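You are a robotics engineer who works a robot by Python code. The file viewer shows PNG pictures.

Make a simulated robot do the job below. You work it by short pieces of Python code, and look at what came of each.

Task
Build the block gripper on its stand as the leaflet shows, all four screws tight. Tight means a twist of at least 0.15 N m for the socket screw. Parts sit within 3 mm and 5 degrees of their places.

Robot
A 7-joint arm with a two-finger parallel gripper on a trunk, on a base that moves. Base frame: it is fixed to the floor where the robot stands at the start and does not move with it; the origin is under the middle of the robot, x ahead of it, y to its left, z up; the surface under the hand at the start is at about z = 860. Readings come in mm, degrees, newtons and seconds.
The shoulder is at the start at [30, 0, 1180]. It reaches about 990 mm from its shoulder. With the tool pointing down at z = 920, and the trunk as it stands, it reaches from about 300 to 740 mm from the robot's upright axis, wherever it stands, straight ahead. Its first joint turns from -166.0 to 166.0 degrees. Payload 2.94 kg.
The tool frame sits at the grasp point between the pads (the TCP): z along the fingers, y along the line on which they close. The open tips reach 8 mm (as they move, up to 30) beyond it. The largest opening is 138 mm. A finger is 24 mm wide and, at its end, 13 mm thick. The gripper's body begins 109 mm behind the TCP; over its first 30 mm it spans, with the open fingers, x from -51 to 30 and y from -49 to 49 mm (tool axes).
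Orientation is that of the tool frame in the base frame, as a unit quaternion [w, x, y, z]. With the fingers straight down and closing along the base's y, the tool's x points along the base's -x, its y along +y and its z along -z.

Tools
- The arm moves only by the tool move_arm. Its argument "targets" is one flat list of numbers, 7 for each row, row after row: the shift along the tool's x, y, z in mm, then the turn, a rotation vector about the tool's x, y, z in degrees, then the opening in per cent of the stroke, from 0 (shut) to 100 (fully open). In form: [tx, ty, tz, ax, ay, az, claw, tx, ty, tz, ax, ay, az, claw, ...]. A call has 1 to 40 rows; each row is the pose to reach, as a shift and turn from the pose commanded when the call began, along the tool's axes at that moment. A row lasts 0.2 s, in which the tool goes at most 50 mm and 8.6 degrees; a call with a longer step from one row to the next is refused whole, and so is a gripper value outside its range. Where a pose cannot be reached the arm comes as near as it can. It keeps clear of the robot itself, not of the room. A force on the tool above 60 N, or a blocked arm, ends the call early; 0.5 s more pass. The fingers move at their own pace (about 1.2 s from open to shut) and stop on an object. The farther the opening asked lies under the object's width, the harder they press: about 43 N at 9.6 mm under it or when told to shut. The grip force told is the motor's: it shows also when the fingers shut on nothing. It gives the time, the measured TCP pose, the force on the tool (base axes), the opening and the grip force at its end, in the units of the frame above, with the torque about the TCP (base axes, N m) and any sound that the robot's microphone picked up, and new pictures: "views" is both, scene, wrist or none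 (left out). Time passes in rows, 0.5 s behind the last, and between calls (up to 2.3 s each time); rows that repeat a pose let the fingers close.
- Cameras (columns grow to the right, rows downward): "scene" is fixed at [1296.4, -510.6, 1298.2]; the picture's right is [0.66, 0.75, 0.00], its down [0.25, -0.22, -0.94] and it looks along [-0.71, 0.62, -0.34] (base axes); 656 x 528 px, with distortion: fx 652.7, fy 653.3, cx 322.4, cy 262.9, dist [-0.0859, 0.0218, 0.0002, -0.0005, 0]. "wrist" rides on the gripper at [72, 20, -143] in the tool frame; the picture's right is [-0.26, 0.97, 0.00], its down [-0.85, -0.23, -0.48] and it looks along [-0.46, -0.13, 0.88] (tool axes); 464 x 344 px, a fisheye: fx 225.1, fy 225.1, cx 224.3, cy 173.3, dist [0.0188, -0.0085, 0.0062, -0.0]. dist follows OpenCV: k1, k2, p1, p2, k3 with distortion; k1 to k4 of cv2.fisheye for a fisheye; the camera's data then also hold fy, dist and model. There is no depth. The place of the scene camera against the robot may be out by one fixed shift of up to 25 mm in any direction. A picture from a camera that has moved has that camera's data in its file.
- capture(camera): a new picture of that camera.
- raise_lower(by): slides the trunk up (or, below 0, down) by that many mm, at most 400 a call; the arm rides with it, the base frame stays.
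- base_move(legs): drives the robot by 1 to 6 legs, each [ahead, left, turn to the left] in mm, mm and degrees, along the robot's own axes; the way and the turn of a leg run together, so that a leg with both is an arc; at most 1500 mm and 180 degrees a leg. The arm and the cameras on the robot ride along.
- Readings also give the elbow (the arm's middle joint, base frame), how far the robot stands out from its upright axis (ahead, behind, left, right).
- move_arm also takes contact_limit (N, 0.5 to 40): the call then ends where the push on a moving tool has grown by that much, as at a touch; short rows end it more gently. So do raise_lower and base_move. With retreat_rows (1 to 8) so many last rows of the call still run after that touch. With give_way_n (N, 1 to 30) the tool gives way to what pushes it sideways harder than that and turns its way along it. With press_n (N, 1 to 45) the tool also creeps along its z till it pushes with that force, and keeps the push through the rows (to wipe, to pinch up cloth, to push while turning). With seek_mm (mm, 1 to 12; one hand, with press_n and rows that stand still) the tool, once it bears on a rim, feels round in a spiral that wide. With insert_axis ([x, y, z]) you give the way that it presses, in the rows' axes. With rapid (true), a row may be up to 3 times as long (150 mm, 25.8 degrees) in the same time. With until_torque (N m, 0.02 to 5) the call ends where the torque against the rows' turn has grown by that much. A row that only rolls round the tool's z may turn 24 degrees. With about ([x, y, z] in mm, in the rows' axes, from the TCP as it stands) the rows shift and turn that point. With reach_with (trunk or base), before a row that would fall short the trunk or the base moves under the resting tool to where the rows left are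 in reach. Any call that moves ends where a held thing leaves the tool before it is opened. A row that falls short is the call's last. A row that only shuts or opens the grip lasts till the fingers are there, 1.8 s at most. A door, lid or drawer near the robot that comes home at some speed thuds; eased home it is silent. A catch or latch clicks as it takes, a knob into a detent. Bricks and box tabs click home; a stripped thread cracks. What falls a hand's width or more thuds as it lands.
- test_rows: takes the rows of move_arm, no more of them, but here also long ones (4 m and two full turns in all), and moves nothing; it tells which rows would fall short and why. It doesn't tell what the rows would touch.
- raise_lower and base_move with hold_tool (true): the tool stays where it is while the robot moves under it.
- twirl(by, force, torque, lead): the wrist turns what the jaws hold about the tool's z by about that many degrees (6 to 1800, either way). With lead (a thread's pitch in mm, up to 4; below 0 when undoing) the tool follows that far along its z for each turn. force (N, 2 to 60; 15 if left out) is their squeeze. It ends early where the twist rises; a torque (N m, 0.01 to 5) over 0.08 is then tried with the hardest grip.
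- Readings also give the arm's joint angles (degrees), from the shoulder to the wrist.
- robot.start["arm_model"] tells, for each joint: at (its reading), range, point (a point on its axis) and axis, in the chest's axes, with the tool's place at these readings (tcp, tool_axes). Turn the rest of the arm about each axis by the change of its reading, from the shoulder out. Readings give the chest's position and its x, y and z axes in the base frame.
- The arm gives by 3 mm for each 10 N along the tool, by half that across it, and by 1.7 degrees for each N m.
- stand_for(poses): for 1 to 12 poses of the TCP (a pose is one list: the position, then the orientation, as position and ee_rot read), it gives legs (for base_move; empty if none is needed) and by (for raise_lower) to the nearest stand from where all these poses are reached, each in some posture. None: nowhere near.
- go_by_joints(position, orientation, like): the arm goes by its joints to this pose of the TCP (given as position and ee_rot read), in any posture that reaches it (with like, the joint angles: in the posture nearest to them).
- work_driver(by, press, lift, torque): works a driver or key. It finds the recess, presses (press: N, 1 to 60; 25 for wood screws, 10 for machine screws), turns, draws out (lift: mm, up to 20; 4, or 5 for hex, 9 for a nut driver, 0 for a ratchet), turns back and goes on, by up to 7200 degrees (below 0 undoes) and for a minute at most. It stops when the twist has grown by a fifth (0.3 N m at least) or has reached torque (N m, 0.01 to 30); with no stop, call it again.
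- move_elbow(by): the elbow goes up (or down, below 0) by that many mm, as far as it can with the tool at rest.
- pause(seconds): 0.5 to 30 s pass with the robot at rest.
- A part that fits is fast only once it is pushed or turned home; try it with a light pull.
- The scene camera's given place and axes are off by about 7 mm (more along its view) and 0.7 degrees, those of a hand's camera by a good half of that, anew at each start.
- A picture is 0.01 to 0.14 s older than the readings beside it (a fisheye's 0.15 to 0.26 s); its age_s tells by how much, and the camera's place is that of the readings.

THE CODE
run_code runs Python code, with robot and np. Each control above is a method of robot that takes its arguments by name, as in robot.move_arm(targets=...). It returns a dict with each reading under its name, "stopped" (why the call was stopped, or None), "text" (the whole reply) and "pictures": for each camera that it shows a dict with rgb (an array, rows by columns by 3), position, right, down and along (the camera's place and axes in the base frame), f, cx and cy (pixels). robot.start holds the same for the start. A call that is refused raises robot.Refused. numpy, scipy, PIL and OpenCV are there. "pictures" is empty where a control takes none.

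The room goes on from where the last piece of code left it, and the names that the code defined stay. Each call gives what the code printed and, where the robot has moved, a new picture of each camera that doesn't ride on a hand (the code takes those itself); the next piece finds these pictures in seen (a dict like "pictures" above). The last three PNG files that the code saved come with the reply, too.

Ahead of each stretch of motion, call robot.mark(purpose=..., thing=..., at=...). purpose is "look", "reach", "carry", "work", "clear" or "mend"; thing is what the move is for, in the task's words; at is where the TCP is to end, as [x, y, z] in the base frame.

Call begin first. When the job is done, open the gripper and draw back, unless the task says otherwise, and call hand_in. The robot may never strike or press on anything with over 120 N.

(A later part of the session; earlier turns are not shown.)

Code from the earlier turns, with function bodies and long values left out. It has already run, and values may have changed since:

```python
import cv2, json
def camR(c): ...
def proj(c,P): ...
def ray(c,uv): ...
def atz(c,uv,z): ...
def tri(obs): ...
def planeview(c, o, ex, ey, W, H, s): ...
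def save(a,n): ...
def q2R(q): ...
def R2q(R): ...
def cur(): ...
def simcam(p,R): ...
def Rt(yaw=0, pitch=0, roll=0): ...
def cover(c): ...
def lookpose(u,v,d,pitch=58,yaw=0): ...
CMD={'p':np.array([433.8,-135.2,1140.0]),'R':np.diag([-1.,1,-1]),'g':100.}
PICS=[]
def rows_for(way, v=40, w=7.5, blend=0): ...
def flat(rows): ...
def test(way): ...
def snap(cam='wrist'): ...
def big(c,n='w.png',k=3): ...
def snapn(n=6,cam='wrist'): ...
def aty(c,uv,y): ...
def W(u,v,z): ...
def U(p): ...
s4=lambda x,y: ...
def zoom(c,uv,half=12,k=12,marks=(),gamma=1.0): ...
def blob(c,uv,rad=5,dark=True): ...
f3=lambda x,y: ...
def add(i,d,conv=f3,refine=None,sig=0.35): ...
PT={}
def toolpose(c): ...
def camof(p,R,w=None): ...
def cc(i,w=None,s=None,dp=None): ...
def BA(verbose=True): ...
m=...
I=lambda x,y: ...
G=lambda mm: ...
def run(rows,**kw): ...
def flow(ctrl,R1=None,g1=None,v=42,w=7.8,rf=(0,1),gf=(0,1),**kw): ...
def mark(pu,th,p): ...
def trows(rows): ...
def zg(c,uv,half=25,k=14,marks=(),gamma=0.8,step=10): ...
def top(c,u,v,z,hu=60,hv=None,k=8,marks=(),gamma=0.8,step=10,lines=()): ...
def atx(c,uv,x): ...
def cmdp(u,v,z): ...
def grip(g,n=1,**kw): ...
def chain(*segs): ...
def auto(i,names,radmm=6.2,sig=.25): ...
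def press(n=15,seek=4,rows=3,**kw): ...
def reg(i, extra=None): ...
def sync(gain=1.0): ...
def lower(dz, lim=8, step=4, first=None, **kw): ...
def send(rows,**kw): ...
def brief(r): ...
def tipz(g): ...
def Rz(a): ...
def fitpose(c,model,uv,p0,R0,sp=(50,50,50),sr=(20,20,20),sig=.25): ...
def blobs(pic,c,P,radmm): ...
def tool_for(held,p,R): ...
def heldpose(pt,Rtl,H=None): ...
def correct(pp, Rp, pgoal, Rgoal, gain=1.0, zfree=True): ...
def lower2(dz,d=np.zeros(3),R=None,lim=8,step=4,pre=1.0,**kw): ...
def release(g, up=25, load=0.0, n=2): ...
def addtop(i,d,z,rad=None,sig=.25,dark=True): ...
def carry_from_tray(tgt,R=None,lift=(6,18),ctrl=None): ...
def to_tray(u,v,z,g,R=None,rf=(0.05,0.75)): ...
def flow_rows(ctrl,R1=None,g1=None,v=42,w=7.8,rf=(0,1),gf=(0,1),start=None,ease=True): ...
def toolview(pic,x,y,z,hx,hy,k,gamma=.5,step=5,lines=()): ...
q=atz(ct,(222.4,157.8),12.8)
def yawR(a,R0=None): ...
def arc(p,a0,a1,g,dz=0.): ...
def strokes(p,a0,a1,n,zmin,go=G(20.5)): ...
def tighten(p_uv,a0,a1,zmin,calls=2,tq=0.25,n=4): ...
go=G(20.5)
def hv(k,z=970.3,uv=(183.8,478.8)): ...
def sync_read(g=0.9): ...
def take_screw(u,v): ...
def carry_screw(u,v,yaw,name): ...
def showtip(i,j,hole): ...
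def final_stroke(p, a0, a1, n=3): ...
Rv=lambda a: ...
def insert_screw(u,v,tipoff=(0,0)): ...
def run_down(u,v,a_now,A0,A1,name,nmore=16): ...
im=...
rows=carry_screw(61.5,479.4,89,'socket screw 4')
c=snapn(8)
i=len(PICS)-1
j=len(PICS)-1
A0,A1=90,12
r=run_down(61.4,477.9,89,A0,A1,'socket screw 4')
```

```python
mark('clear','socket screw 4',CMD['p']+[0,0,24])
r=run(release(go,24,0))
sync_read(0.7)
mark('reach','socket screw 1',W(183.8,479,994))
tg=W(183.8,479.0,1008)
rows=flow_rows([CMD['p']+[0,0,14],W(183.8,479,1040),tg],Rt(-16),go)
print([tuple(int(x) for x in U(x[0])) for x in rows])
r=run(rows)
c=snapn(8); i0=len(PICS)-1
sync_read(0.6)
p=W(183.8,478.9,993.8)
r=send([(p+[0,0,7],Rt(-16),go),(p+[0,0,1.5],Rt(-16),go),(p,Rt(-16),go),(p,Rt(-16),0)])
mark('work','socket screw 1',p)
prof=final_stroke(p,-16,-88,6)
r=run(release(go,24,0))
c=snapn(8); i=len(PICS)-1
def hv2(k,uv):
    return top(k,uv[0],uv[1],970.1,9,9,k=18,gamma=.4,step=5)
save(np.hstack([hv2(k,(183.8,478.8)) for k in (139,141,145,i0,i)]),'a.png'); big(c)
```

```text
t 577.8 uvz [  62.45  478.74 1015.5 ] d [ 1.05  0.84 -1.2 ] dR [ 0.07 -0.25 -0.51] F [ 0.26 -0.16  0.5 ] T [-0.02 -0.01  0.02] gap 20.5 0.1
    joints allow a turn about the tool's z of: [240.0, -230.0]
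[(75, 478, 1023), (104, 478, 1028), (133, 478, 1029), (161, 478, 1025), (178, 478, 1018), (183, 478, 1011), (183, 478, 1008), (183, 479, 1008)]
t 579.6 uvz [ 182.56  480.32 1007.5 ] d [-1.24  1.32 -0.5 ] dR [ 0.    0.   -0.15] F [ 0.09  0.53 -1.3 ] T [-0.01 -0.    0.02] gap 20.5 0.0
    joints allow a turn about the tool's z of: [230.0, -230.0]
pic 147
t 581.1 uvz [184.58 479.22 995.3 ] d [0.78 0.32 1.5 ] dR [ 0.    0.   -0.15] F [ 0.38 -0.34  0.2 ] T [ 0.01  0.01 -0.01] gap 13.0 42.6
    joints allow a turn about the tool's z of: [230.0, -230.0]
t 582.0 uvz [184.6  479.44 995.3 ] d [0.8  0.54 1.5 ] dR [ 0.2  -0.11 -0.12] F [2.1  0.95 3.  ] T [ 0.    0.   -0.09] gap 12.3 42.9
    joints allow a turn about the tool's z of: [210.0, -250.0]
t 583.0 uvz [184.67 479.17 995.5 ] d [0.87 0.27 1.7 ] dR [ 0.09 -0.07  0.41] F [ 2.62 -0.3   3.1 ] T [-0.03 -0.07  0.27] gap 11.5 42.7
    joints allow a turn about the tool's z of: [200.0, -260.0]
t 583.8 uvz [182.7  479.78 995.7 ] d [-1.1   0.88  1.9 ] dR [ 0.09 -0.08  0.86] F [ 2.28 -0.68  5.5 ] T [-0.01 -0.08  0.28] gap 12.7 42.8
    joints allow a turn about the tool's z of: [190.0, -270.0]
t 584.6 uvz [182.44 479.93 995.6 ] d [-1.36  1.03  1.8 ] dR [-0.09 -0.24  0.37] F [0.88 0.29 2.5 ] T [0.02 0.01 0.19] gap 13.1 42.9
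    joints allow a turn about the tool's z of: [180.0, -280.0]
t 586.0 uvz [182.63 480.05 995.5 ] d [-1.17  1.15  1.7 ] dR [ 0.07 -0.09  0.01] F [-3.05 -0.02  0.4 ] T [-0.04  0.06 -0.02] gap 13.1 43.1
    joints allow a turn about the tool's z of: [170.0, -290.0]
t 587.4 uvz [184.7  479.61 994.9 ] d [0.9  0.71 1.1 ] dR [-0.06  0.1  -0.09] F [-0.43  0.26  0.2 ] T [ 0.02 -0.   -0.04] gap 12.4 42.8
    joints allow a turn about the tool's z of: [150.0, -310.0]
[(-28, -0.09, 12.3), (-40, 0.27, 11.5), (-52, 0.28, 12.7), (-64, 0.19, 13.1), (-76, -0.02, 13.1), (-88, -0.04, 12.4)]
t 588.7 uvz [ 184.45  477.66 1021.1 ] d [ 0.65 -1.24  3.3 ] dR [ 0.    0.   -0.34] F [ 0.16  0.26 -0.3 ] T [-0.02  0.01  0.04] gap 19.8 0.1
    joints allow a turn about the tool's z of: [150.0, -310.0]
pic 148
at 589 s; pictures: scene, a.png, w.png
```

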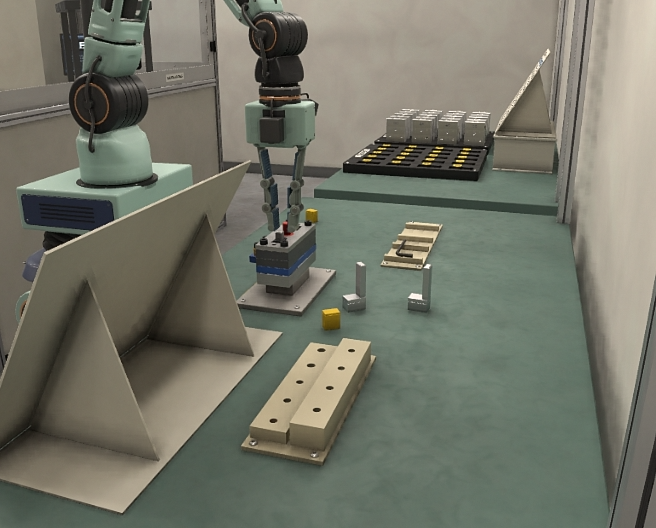

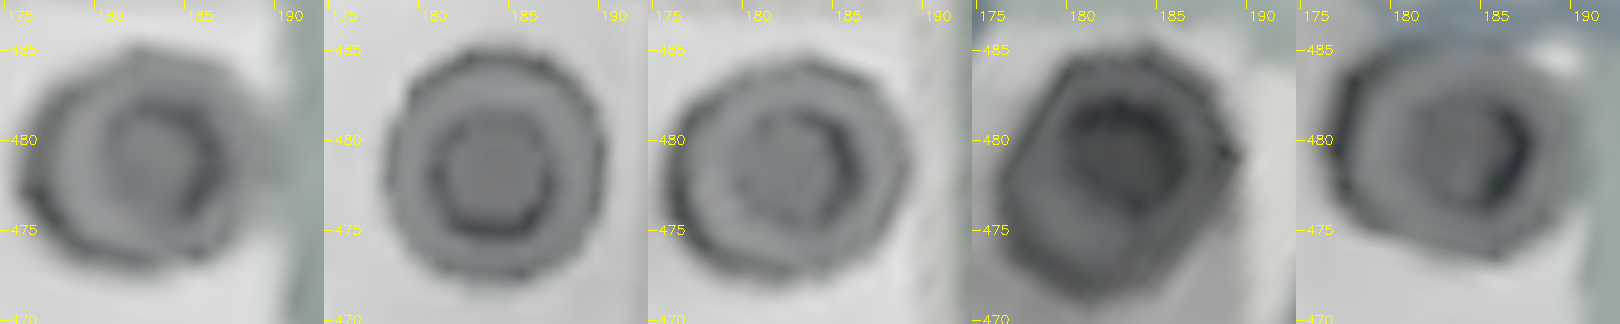

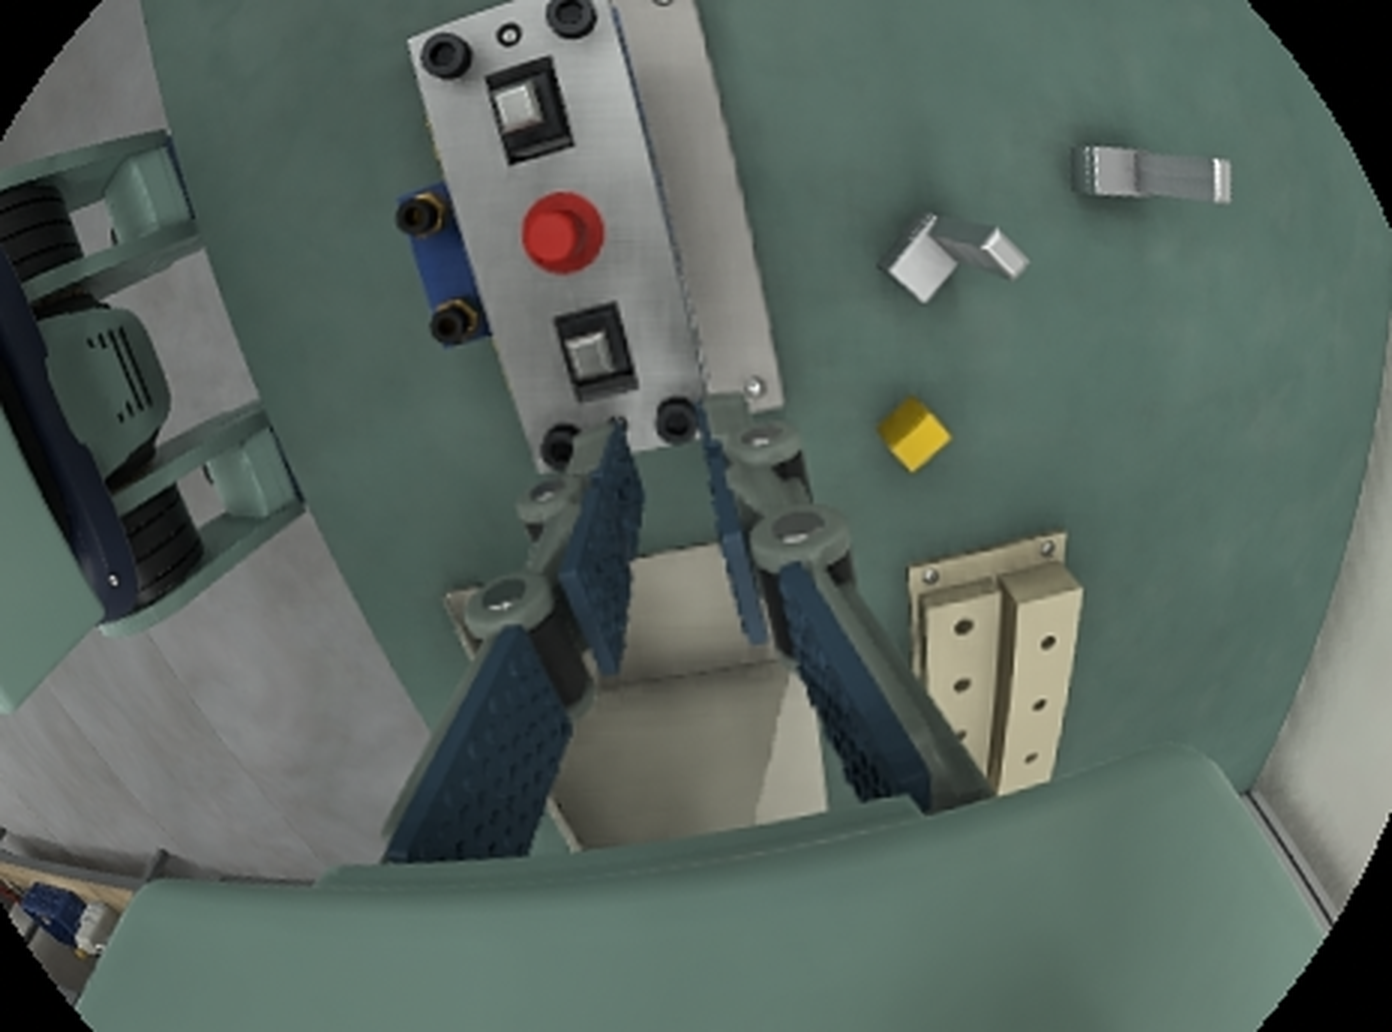

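```python
for k in range(0,26):
    c=PICS[k]; print(k,c['model'],U(c['position']).round(),np.round(U(c['along']),2))
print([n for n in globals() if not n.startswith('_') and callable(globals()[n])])
import os; print(sorted(os.listdir('.')))
```

```text
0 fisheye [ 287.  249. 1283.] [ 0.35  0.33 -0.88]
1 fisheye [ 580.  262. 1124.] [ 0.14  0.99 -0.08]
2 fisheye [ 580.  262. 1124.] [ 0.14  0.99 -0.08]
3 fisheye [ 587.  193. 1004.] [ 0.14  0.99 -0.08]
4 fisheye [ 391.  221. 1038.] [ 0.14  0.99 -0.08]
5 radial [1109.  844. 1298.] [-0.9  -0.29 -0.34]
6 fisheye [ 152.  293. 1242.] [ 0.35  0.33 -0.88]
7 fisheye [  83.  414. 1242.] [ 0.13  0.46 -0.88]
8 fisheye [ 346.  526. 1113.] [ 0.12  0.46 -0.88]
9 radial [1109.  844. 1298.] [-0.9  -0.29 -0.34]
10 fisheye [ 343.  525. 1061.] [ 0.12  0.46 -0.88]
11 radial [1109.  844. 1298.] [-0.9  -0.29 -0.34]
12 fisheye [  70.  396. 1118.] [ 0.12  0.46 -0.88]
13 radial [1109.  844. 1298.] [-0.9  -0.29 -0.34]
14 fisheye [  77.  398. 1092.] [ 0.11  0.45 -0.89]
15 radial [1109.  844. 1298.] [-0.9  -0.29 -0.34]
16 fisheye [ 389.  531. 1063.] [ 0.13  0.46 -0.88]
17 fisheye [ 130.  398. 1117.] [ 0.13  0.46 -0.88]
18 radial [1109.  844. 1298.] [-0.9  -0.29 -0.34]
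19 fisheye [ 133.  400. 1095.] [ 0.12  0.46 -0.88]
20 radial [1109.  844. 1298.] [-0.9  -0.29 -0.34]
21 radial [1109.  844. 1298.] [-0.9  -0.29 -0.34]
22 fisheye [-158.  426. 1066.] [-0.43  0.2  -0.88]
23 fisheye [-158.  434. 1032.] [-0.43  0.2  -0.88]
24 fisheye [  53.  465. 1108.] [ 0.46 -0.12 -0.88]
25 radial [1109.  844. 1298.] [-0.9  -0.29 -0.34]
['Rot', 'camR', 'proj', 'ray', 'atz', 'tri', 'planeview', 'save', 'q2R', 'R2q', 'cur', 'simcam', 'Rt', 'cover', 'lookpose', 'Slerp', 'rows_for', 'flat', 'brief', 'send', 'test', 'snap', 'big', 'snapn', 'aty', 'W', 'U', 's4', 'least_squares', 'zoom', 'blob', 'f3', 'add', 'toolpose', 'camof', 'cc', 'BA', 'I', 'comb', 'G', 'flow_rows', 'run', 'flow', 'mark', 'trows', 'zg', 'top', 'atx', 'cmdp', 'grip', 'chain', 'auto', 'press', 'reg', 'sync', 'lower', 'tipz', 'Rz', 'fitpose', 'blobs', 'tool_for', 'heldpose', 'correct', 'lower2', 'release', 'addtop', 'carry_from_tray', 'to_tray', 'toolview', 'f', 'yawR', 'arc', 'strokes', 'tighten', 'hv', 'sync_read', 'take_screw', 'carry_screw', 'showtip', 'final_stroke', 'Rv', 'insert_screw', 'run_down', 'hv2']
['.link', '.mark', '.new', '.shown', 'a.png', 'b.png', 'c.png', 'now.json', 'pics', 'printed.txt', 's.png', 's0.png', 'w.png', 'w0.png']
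at 589 s; pictures: none, as the robot has not moved
```

```python
big(PICS[2],'a.png'); big(PICS[3],'b.png')
print([ (n,globals()[n]) for n in ('LP','LN','LO','LX','LY','n_l','L0') if n in globals()])
```

```text
[]
at 589 s; pictures: a.png, b.png
```

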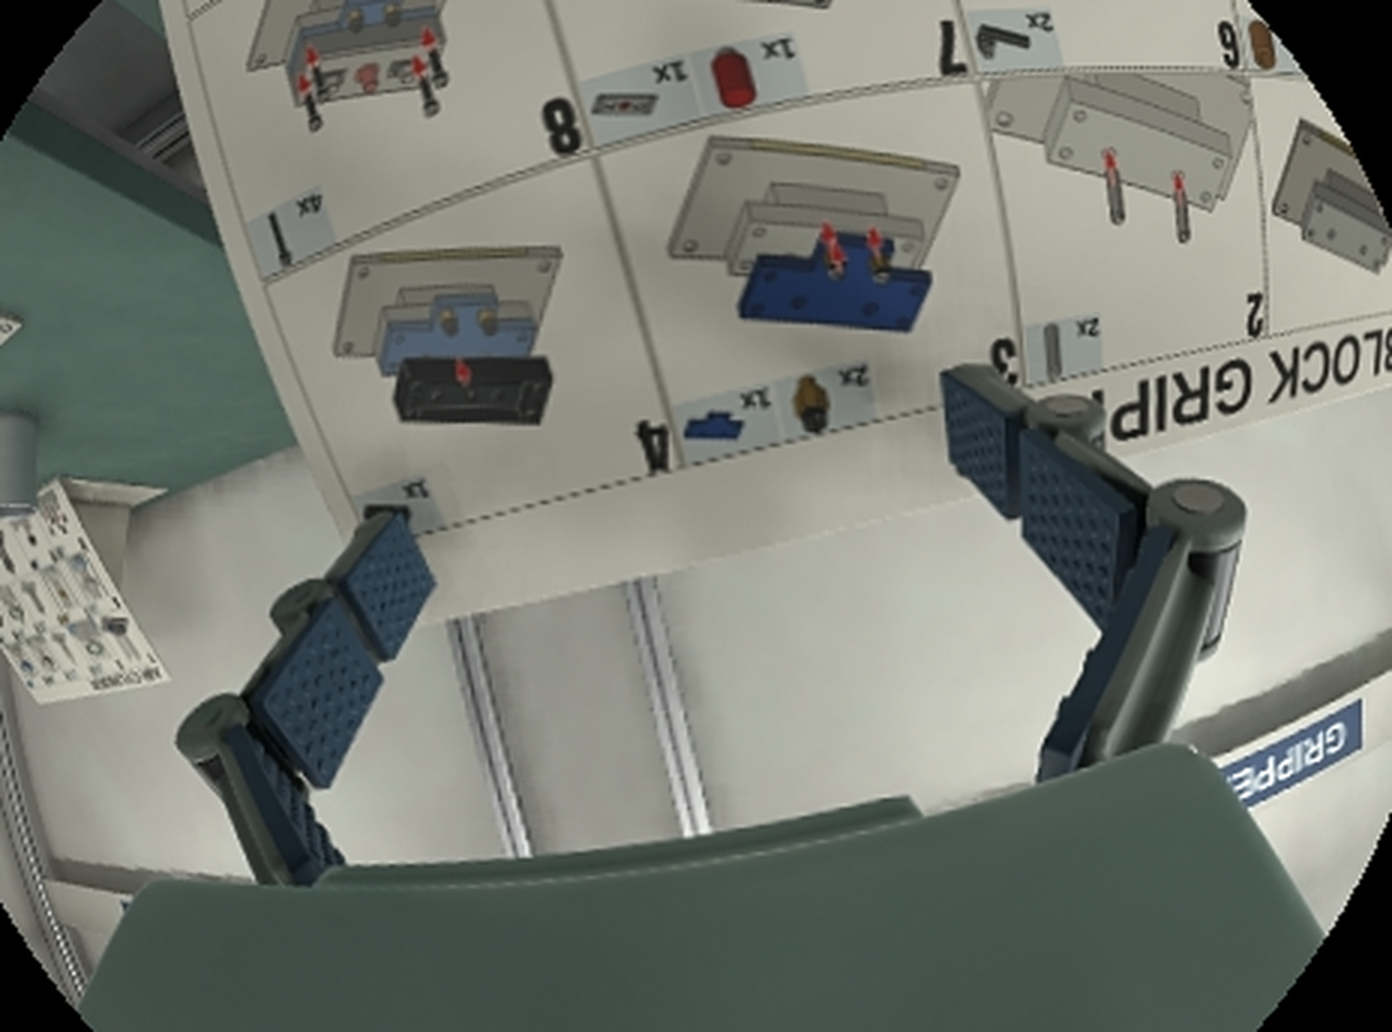

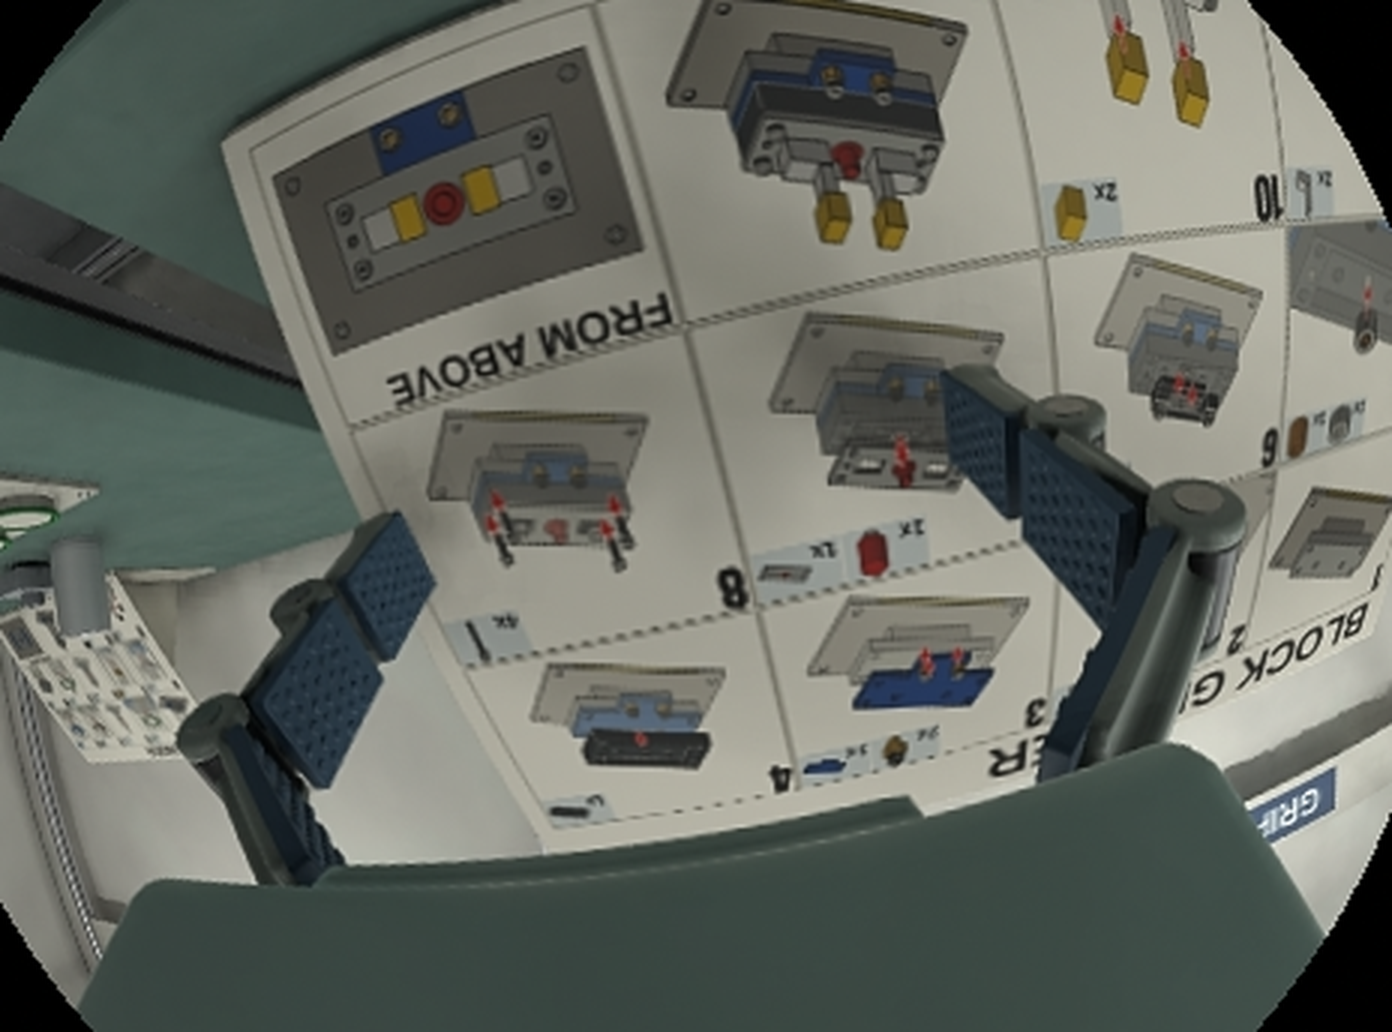

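```python
c=cc(3)
pts={'FL':(568,72),'FR':(292,186),'BL':(616,234),'BR':(342,330)}
def nrm(uv):
    d=ray(c,np.array(uv)); d=d[1] if isinstance(d,tuple) else d
    M=camR(c); q=M@d; return q[:2]/q[2]
src=np.array([U(PT[n])[:2] for n in pts],np.float32); print(src)
dst=np.array([nrm(f3(*pts[n])) for n in pts],np.float32)
H=cv2.getPerspectiveTransform(src,dst)
k=7; uu=np.arange(-100*k,100*k)/k+122.8; vv=460.8-np.arange(-62*k,62*k)/k
UU,VV=np.meshgrid(uu,vv); q=np.stack([UU,VV,np.ones_like(UU)],-1)@H.T; q=q/q[...,2:]
Pw=c['position']+100*(q@camR(c)); m=proj(c,Pw).astype(np.float32)
im=cv2.remap(c['rgb'],m[...,0],m[...,1],cv2.INTER_CUBIC); im=np.clip(im*1.5,0,255).astype(np.uint8)
for a in range(-90,91,10):
    X=int((a+100)*k); cv2.line(im,(X,62*k-150),(X,62*k-140),(255,255,0),1); cv2.putText(im,str(a),(X+2,62*k-150),0,0.45,(255,255,0),1)
for su in (-61,61):
    for sv in (-18,18): cv2.drawMarker(im,(int((su+100)*k),int((62-sv)*k)),(255,0,0),cv2.MARKER_CROSS,9,1)
save(im,'a.png'); big(PICS[4],'b.png')
```

```text
[[ 34.34 413.03]
 [210.49 412.65]
 [ 34.43 509.24]
 [210.67 508.92]]
Traceback (most recent call last):
  File "code159", line 7, in <module>
    dst=np.array([nrm(f3(*pts[n])) for n in pts],np.float32)
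                  ~~~^^^^^^^^^^^^^
  File "code159", line 5, in nrm
    M=camR(c); q=M@d; return q[:2]/q[2]
                 ~^~
ValueError: matmul: Input operand 1 has a mismatch in its core dimension 0, with gufunc signature (n?,k),(k,m?)->(n?,m?) (size 1 is different from 3)
at 589 s; pictures: none, as the robot has not moved
```

```python
def nrm(uv):
    d=np.asarray(ray(c,np.array(uv))).reshape(-1)[-3:]
    q=camR(c)@d; return q[:2]/q[2]
dst=np.array([nrm(f3(*pts[n])) for n in pts],np.float32)
H=cv2.getPerspectiveTransform(src,dst)
k=7; uu=np.arange(-100*k,100*k)/k+122.5; vv=461-np.arange(-62*k,62*k)/k
UU,VV=np.meshgrid(uu,vv); q=np.stack([UU,VV,np.ones_like(UU)],-1)@H.T; q=q/q[...,2:]
Pw=c['position']+100*(q@camR(c)); m=proj(c,Pw).astype(np.float32)
im=cv2.remap(c['rgb'],m[...,0],m[...,1],cv2.INTER_CUBIC); im=np.clip(im*1.5,0,255).astype(np.uint8)
for a in range(-90,91,10):
    X=int((a+100)*k); cv2.line(im,(X,62*k-150),(X,62*k-140),(255,255,0),1); cv2.putText(im,str(a),(X+2,62*k-150),0,0.45,(255,255,0),1)
for su in (-61,61):
    for sv in (-18,18): cv2.drawMarker(im,(int((su+100)*k),int((62-sv)*k)),(255,0,0),cv2.MARKER_CROSS,9,1)
save(im,'a.png'); big(PICS[4],'b.png')
```

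```text
at 589 s; pictures: a.png, b.png
```

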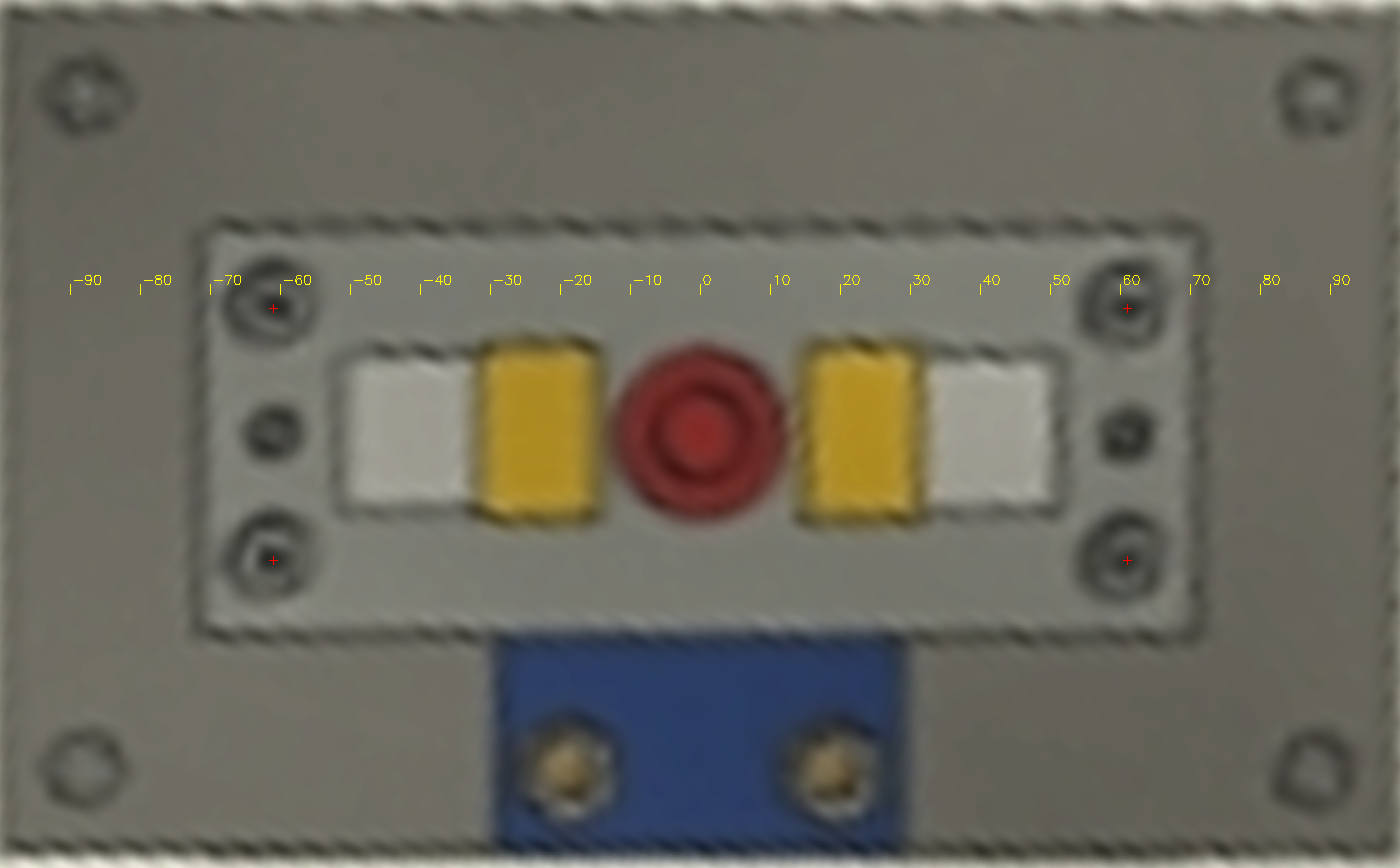

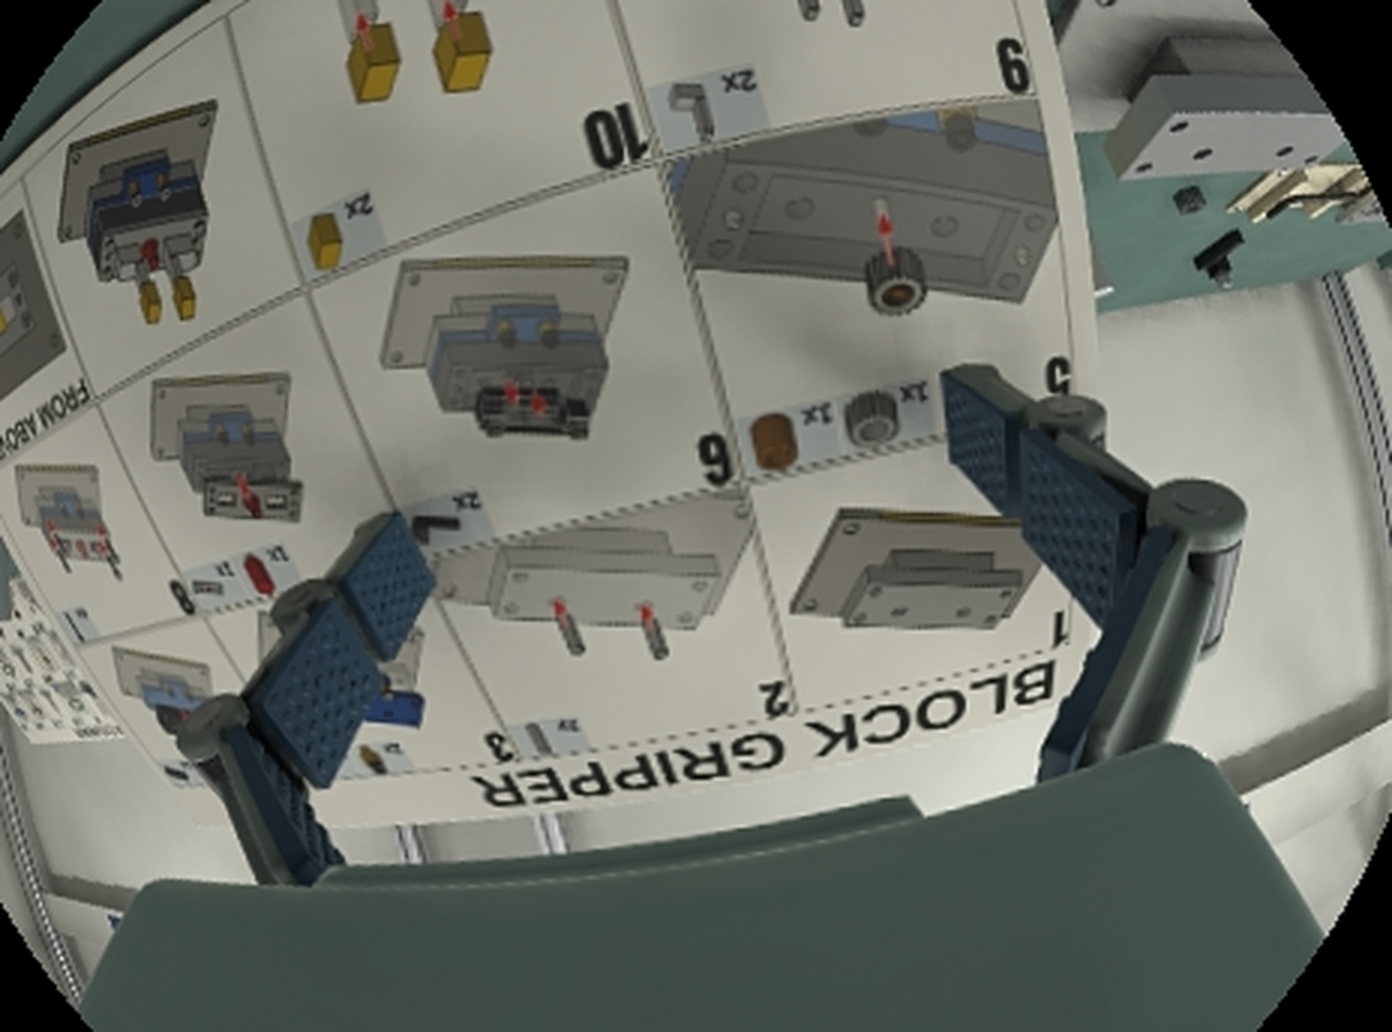

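```python
ids=(111,122,130,145,91,139)
def jz(k,P,half=38,kk=6): return zg(PICS[k],proj(cc(k),P),half,kk,gamma=0.9)
save(np.vstack([np.hstack([jz(k,W(152,598,890)) for k in ids[:3]]),np.hstack([jz(k,W(152,598,890)) for k in ids[3:]])]),'a.png')
save(np.vstack([np.hstack([jz(k,W(125,705,890)) for k in ids[:3]]),np.hstack([jz(k,W(125,705,890)) for k in ids[3:]])]),'b.png')
s=snapn(12,'scene'); j=len(PICS)-1
save(np.hstack([zg(s,(355,287),30,11),zg(s,(420,289),30,11)]),'s.png')
```

```text
pic 149
at 589 s; pictures: a.png, b.png, s.png
```

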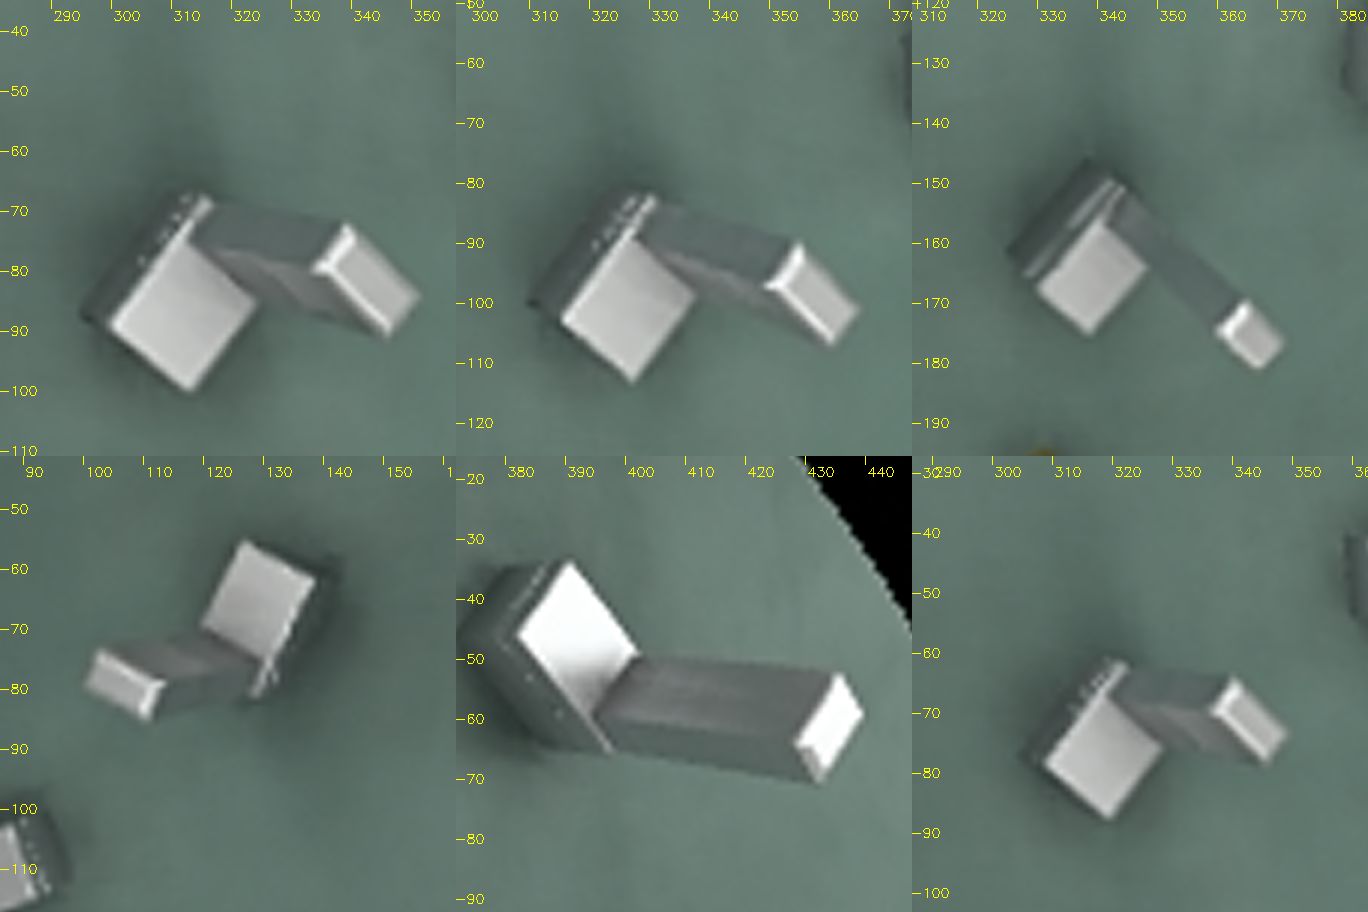

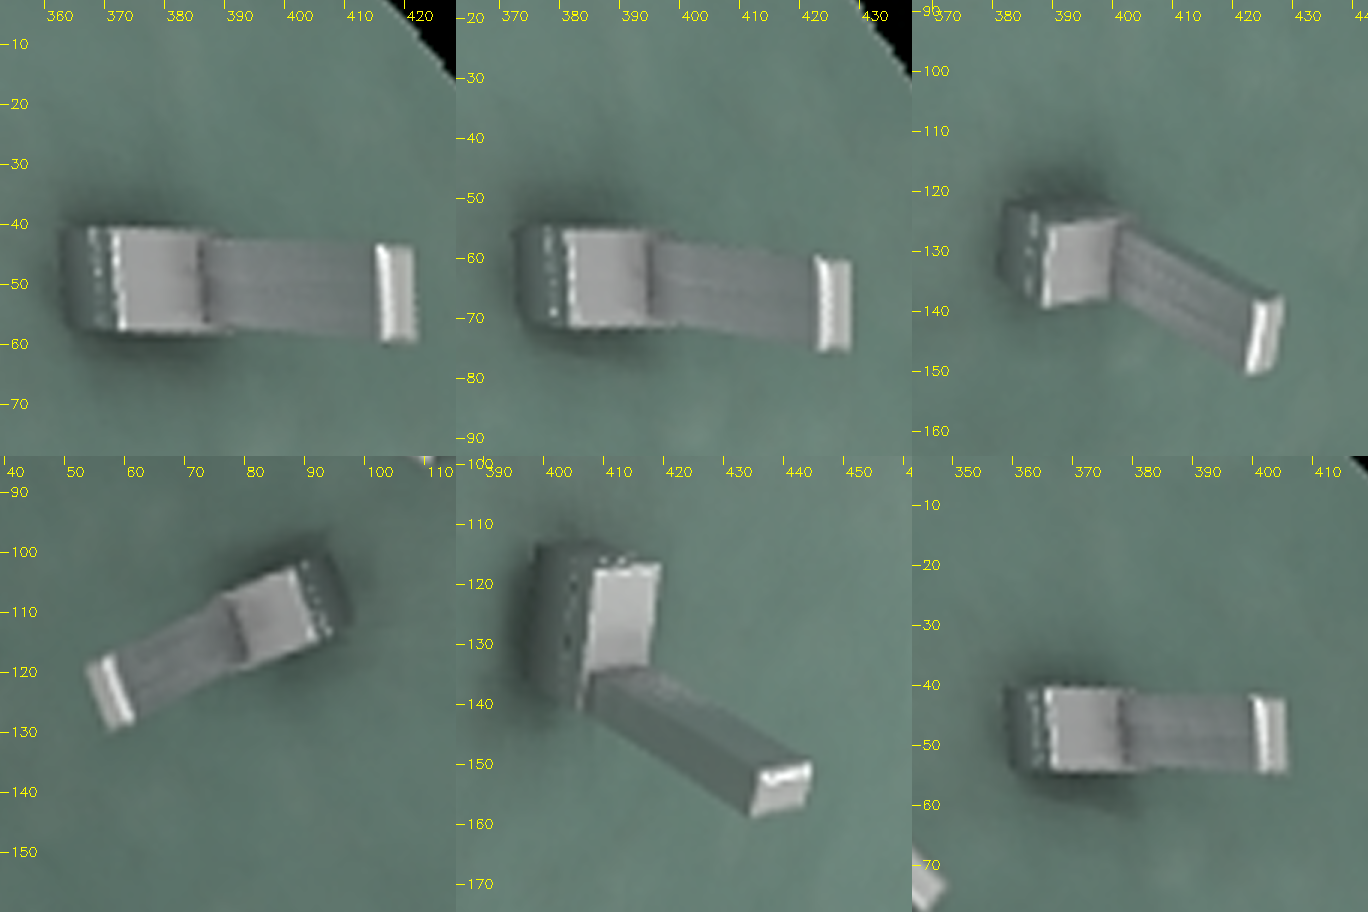

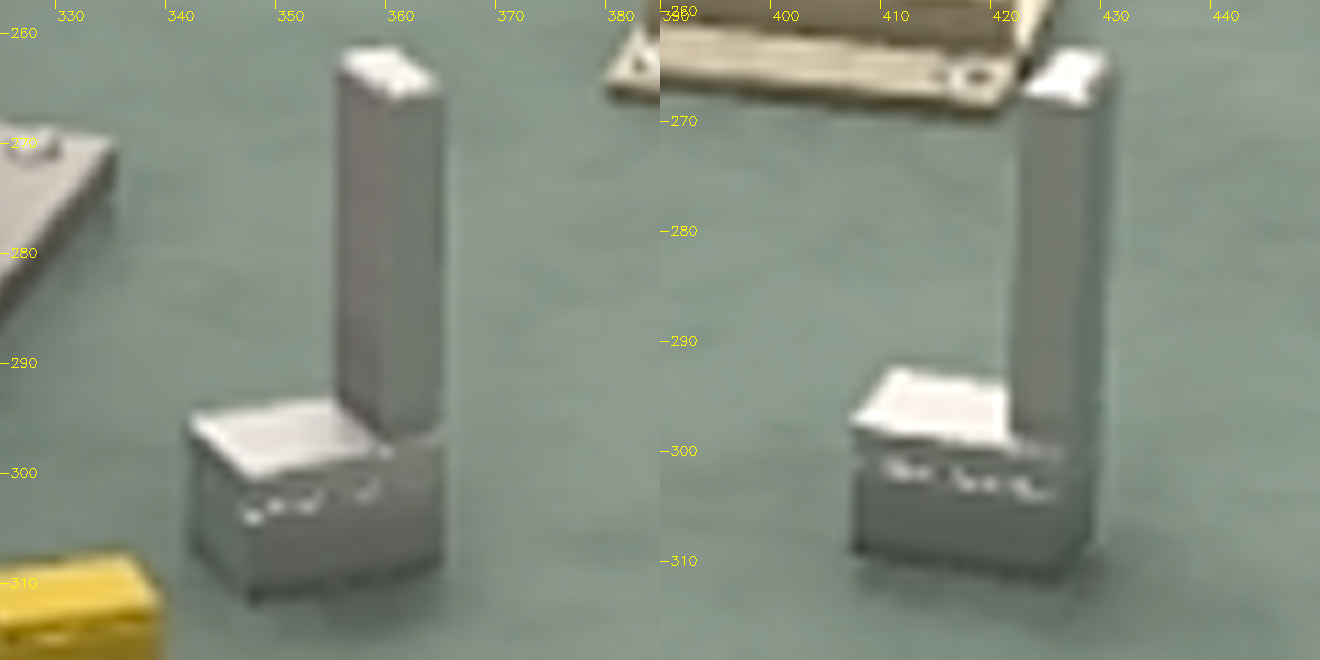

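```python
def tp(k,P,xy,tile,half=38,kk=6):
    c0=proj(cc(k),P); return c0-half+np.array([xy[0]-456*(tile%3),xy[1]-456*(tile//3)])/kk
P1=W(152,598,890);P2=W(125,705,890)
J1={'A':{0:(110,324),1:(561,319),2:(1036,287),3:(315,579),5:(1044,761),4:(569,562)},
    'B':{0:(189,391),1:(632,381),2:(1089,334),3:(246,540),5:(1108,819),4:(518,635)},
    'T':{0:(368,281),1:(815,294),2:(1251,335),3:(124,684),4:(829,726),5:(1251,720)}}
J2={'A':{0:(114,228),1:(565,228),2:(1047,221),3:(313,640),4:(659,563),5:(1047,687)},
    'B':{0:(120,331),1:(568,327),2:(1044,307),3:(293,567),4:(594,567),5:(1049,771)},
    'T':{0:(397,293),1:(834,303),2:(1266,334),3:(109,693),4:(782,788),5:(1272,734)}}
for nm,J,P in (('j1',J1,P1),('j2',J2,P2)):
    for n,d in J.items():
        ob=[(cc(ids[t]),tp(ids[t],P,xy,t)) for t,xy in d.items()]
        X=tri(ob)[0]; print(nm,n,U(X),[np.round(proj(c_,X)-uv,1).tolist() for c_,uv in ob])
```

```text
j1 A [167.97 574.24 877.48] [[-0.8, 0.4], [0.8, -0.2], [-0.5, -0.2], [-0.7, 0.4], [-0.2, 0.2], [0.0, -0.0]]
j1 B [184.42 587.68 878.47] [[-0.7, 0.6], [0.9, 0.0], [-0.8, -0.3], [-1.2, 0.3], [-0.4, -0.2], [0.1, -0.2]]
j1 T [158.08 602.33 933.05] [[-0.9, 0.3], [1.0, 0.3], [-0.8, -0.2], [-0.9, 0.5], [0.3, 0.5], [-0.7, -0.0]]
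j2 A [123.93 681.85 877.87] [[-1.0, 0.2], [1.2, 0.1], [-0.3, 0.5], [0.0, 0.7], [-0.0, 0.7], [-0.7, -0.1]]
j2 B [145.55 679.03 878.4 ] [[-1.0, 0.3], [1.4, 0.1], [-1.4, -0.2], [-0.7, 0.2], [0.3, 0.4], [-0.1, -0.3]]
j2 T [136.92 708.58 933.23] [[-0.7, 0.3], [1.2, 0.1], [-1.1, 0.0], [-0.7, 0.8], [0.2, 0.5], [-0.8, -0.1]]
at 589 s; pictures: none, as the robot has not moved
```

```python
for n,uv in (('SA',(183.7,442.7)),('SB',(183.8,478.8)),('SC',(61.85,442.8)),('SD',(61.85,478.85))): PT[n]=W(uv[0],uv[1],970.1)
ims=[]
for k in (145,147,148):
    im=top(k,122.8,461,976,72,26,k=9,step=5); cv2.putText(im,str(k),(620,440),0,.7,(0,255,0),2); ims.append(im)
save(np.vstack(ims[1:]),'a.png')
ims=[]
for k in (145,147,148):
    im=top(k,122.8,461,962.1,75,32,k=6,step=10,marks=[(122.8,460.8,12),(61.85,460.8,3),(183.75,460.8,3)]); cv2.putText(im,str(k),(620,340),0,.7,(0,255,0),2); ims.append(im)
save(np.vstack(ims),'b.png')
```

```text
at 589 s; pictures: a.png, b.png
```

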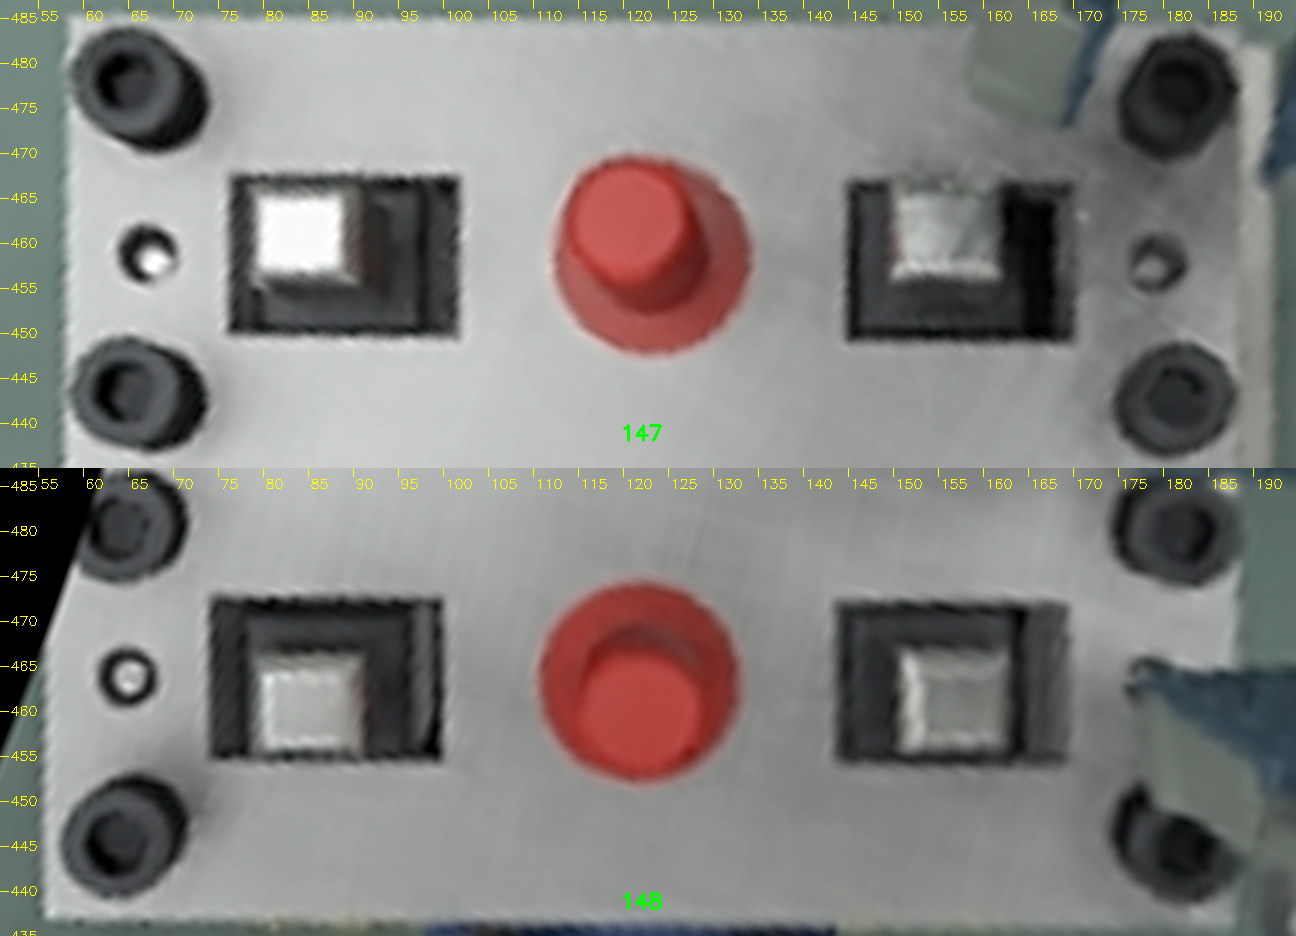

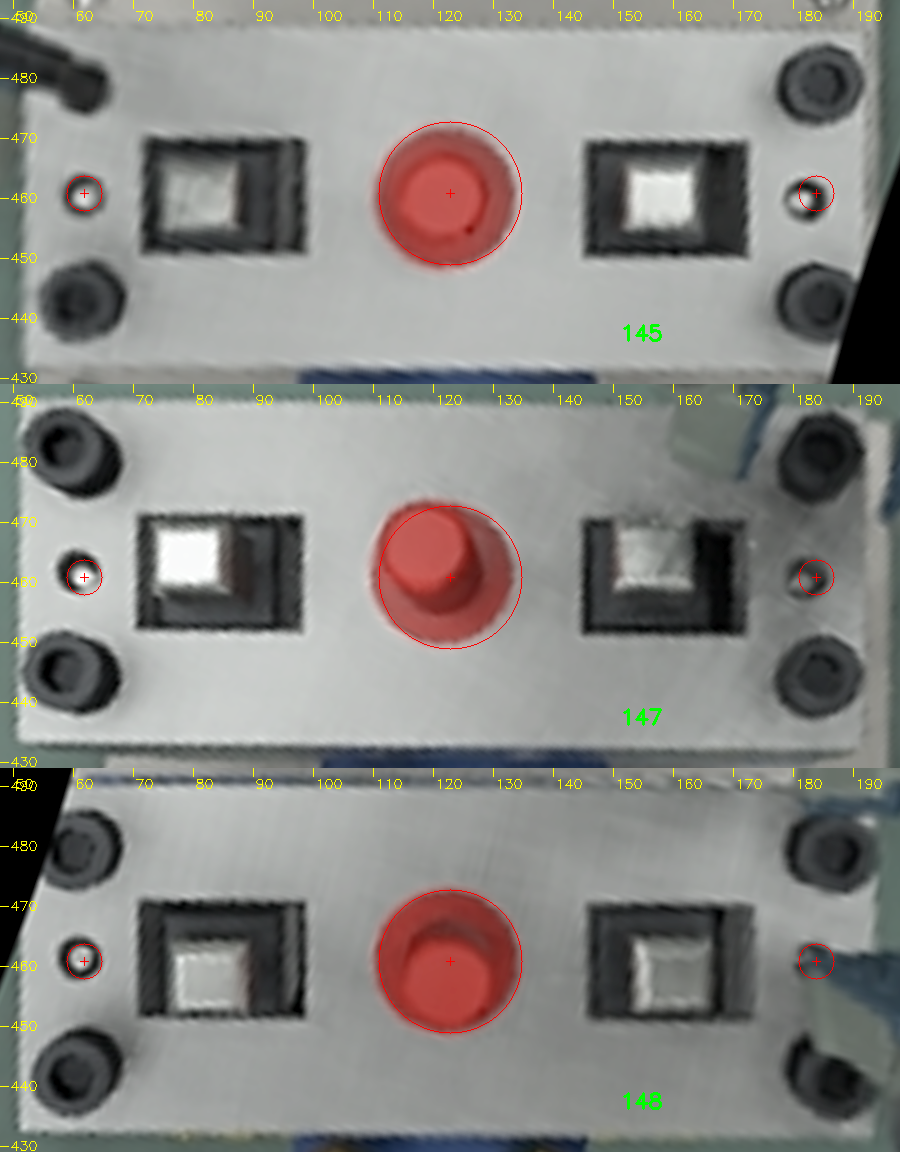

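```python
sync_read(0.7)
tg=W(135.9,691.4,915)
mark('reach','jaw 1',W(135.9,691.4,896.7))
rows=flow_rows([CMD['p']+W(-10,60,15),W(136,700,1030),W(135.9,691.4,980),tg],Rt(-6),G(33),rf=(0,0.75),gf=(0.1,0.6))
print([tuple(int(x) for x in U(x[0])) for x in rows])
r=run(rows)
c=snapn(8); i=len(PICS)-1; big(c)
save(np.hstack([top(i,136,696,878.2,25,28,k=13,step=5,marks=[(135.9,691.4)]),top(i,136,696,933.1,25,28,k=13,step=5)]),'a.png')
print(U(cc(i)['tool'][0]))
```

```text
[(182, 488, 1022), (178, 508, 1024), (174, 527, 1026), (170, 547, 1026), (166, 566, 1025), (161, 586, 1024), (157, 605, 1021), (152, 624, 1017), (148, 643, 1010), (144, 660, 1001), (140, 675, 988), (136, 689, 957), (135, 691, 931), (135, 691, 919), (135, 691, 915), (135, 691, 915)]
t 592.1 uvz [137.07 691.59 912.7 ] d [ 1.17  0.19 -2.3 ] dR [ 0.15  0.07 -0.15] F [-0.29 -0.29  0.2 ] T [-0.02 -0.01  0.02] gap 33.2 0.0
    joints allow a turn about the tool's z of: [200.0, -210.0]
pic 150
[137.05 690.93 912.43]
at 592 s; pictures: scene, w.png, a.png
```

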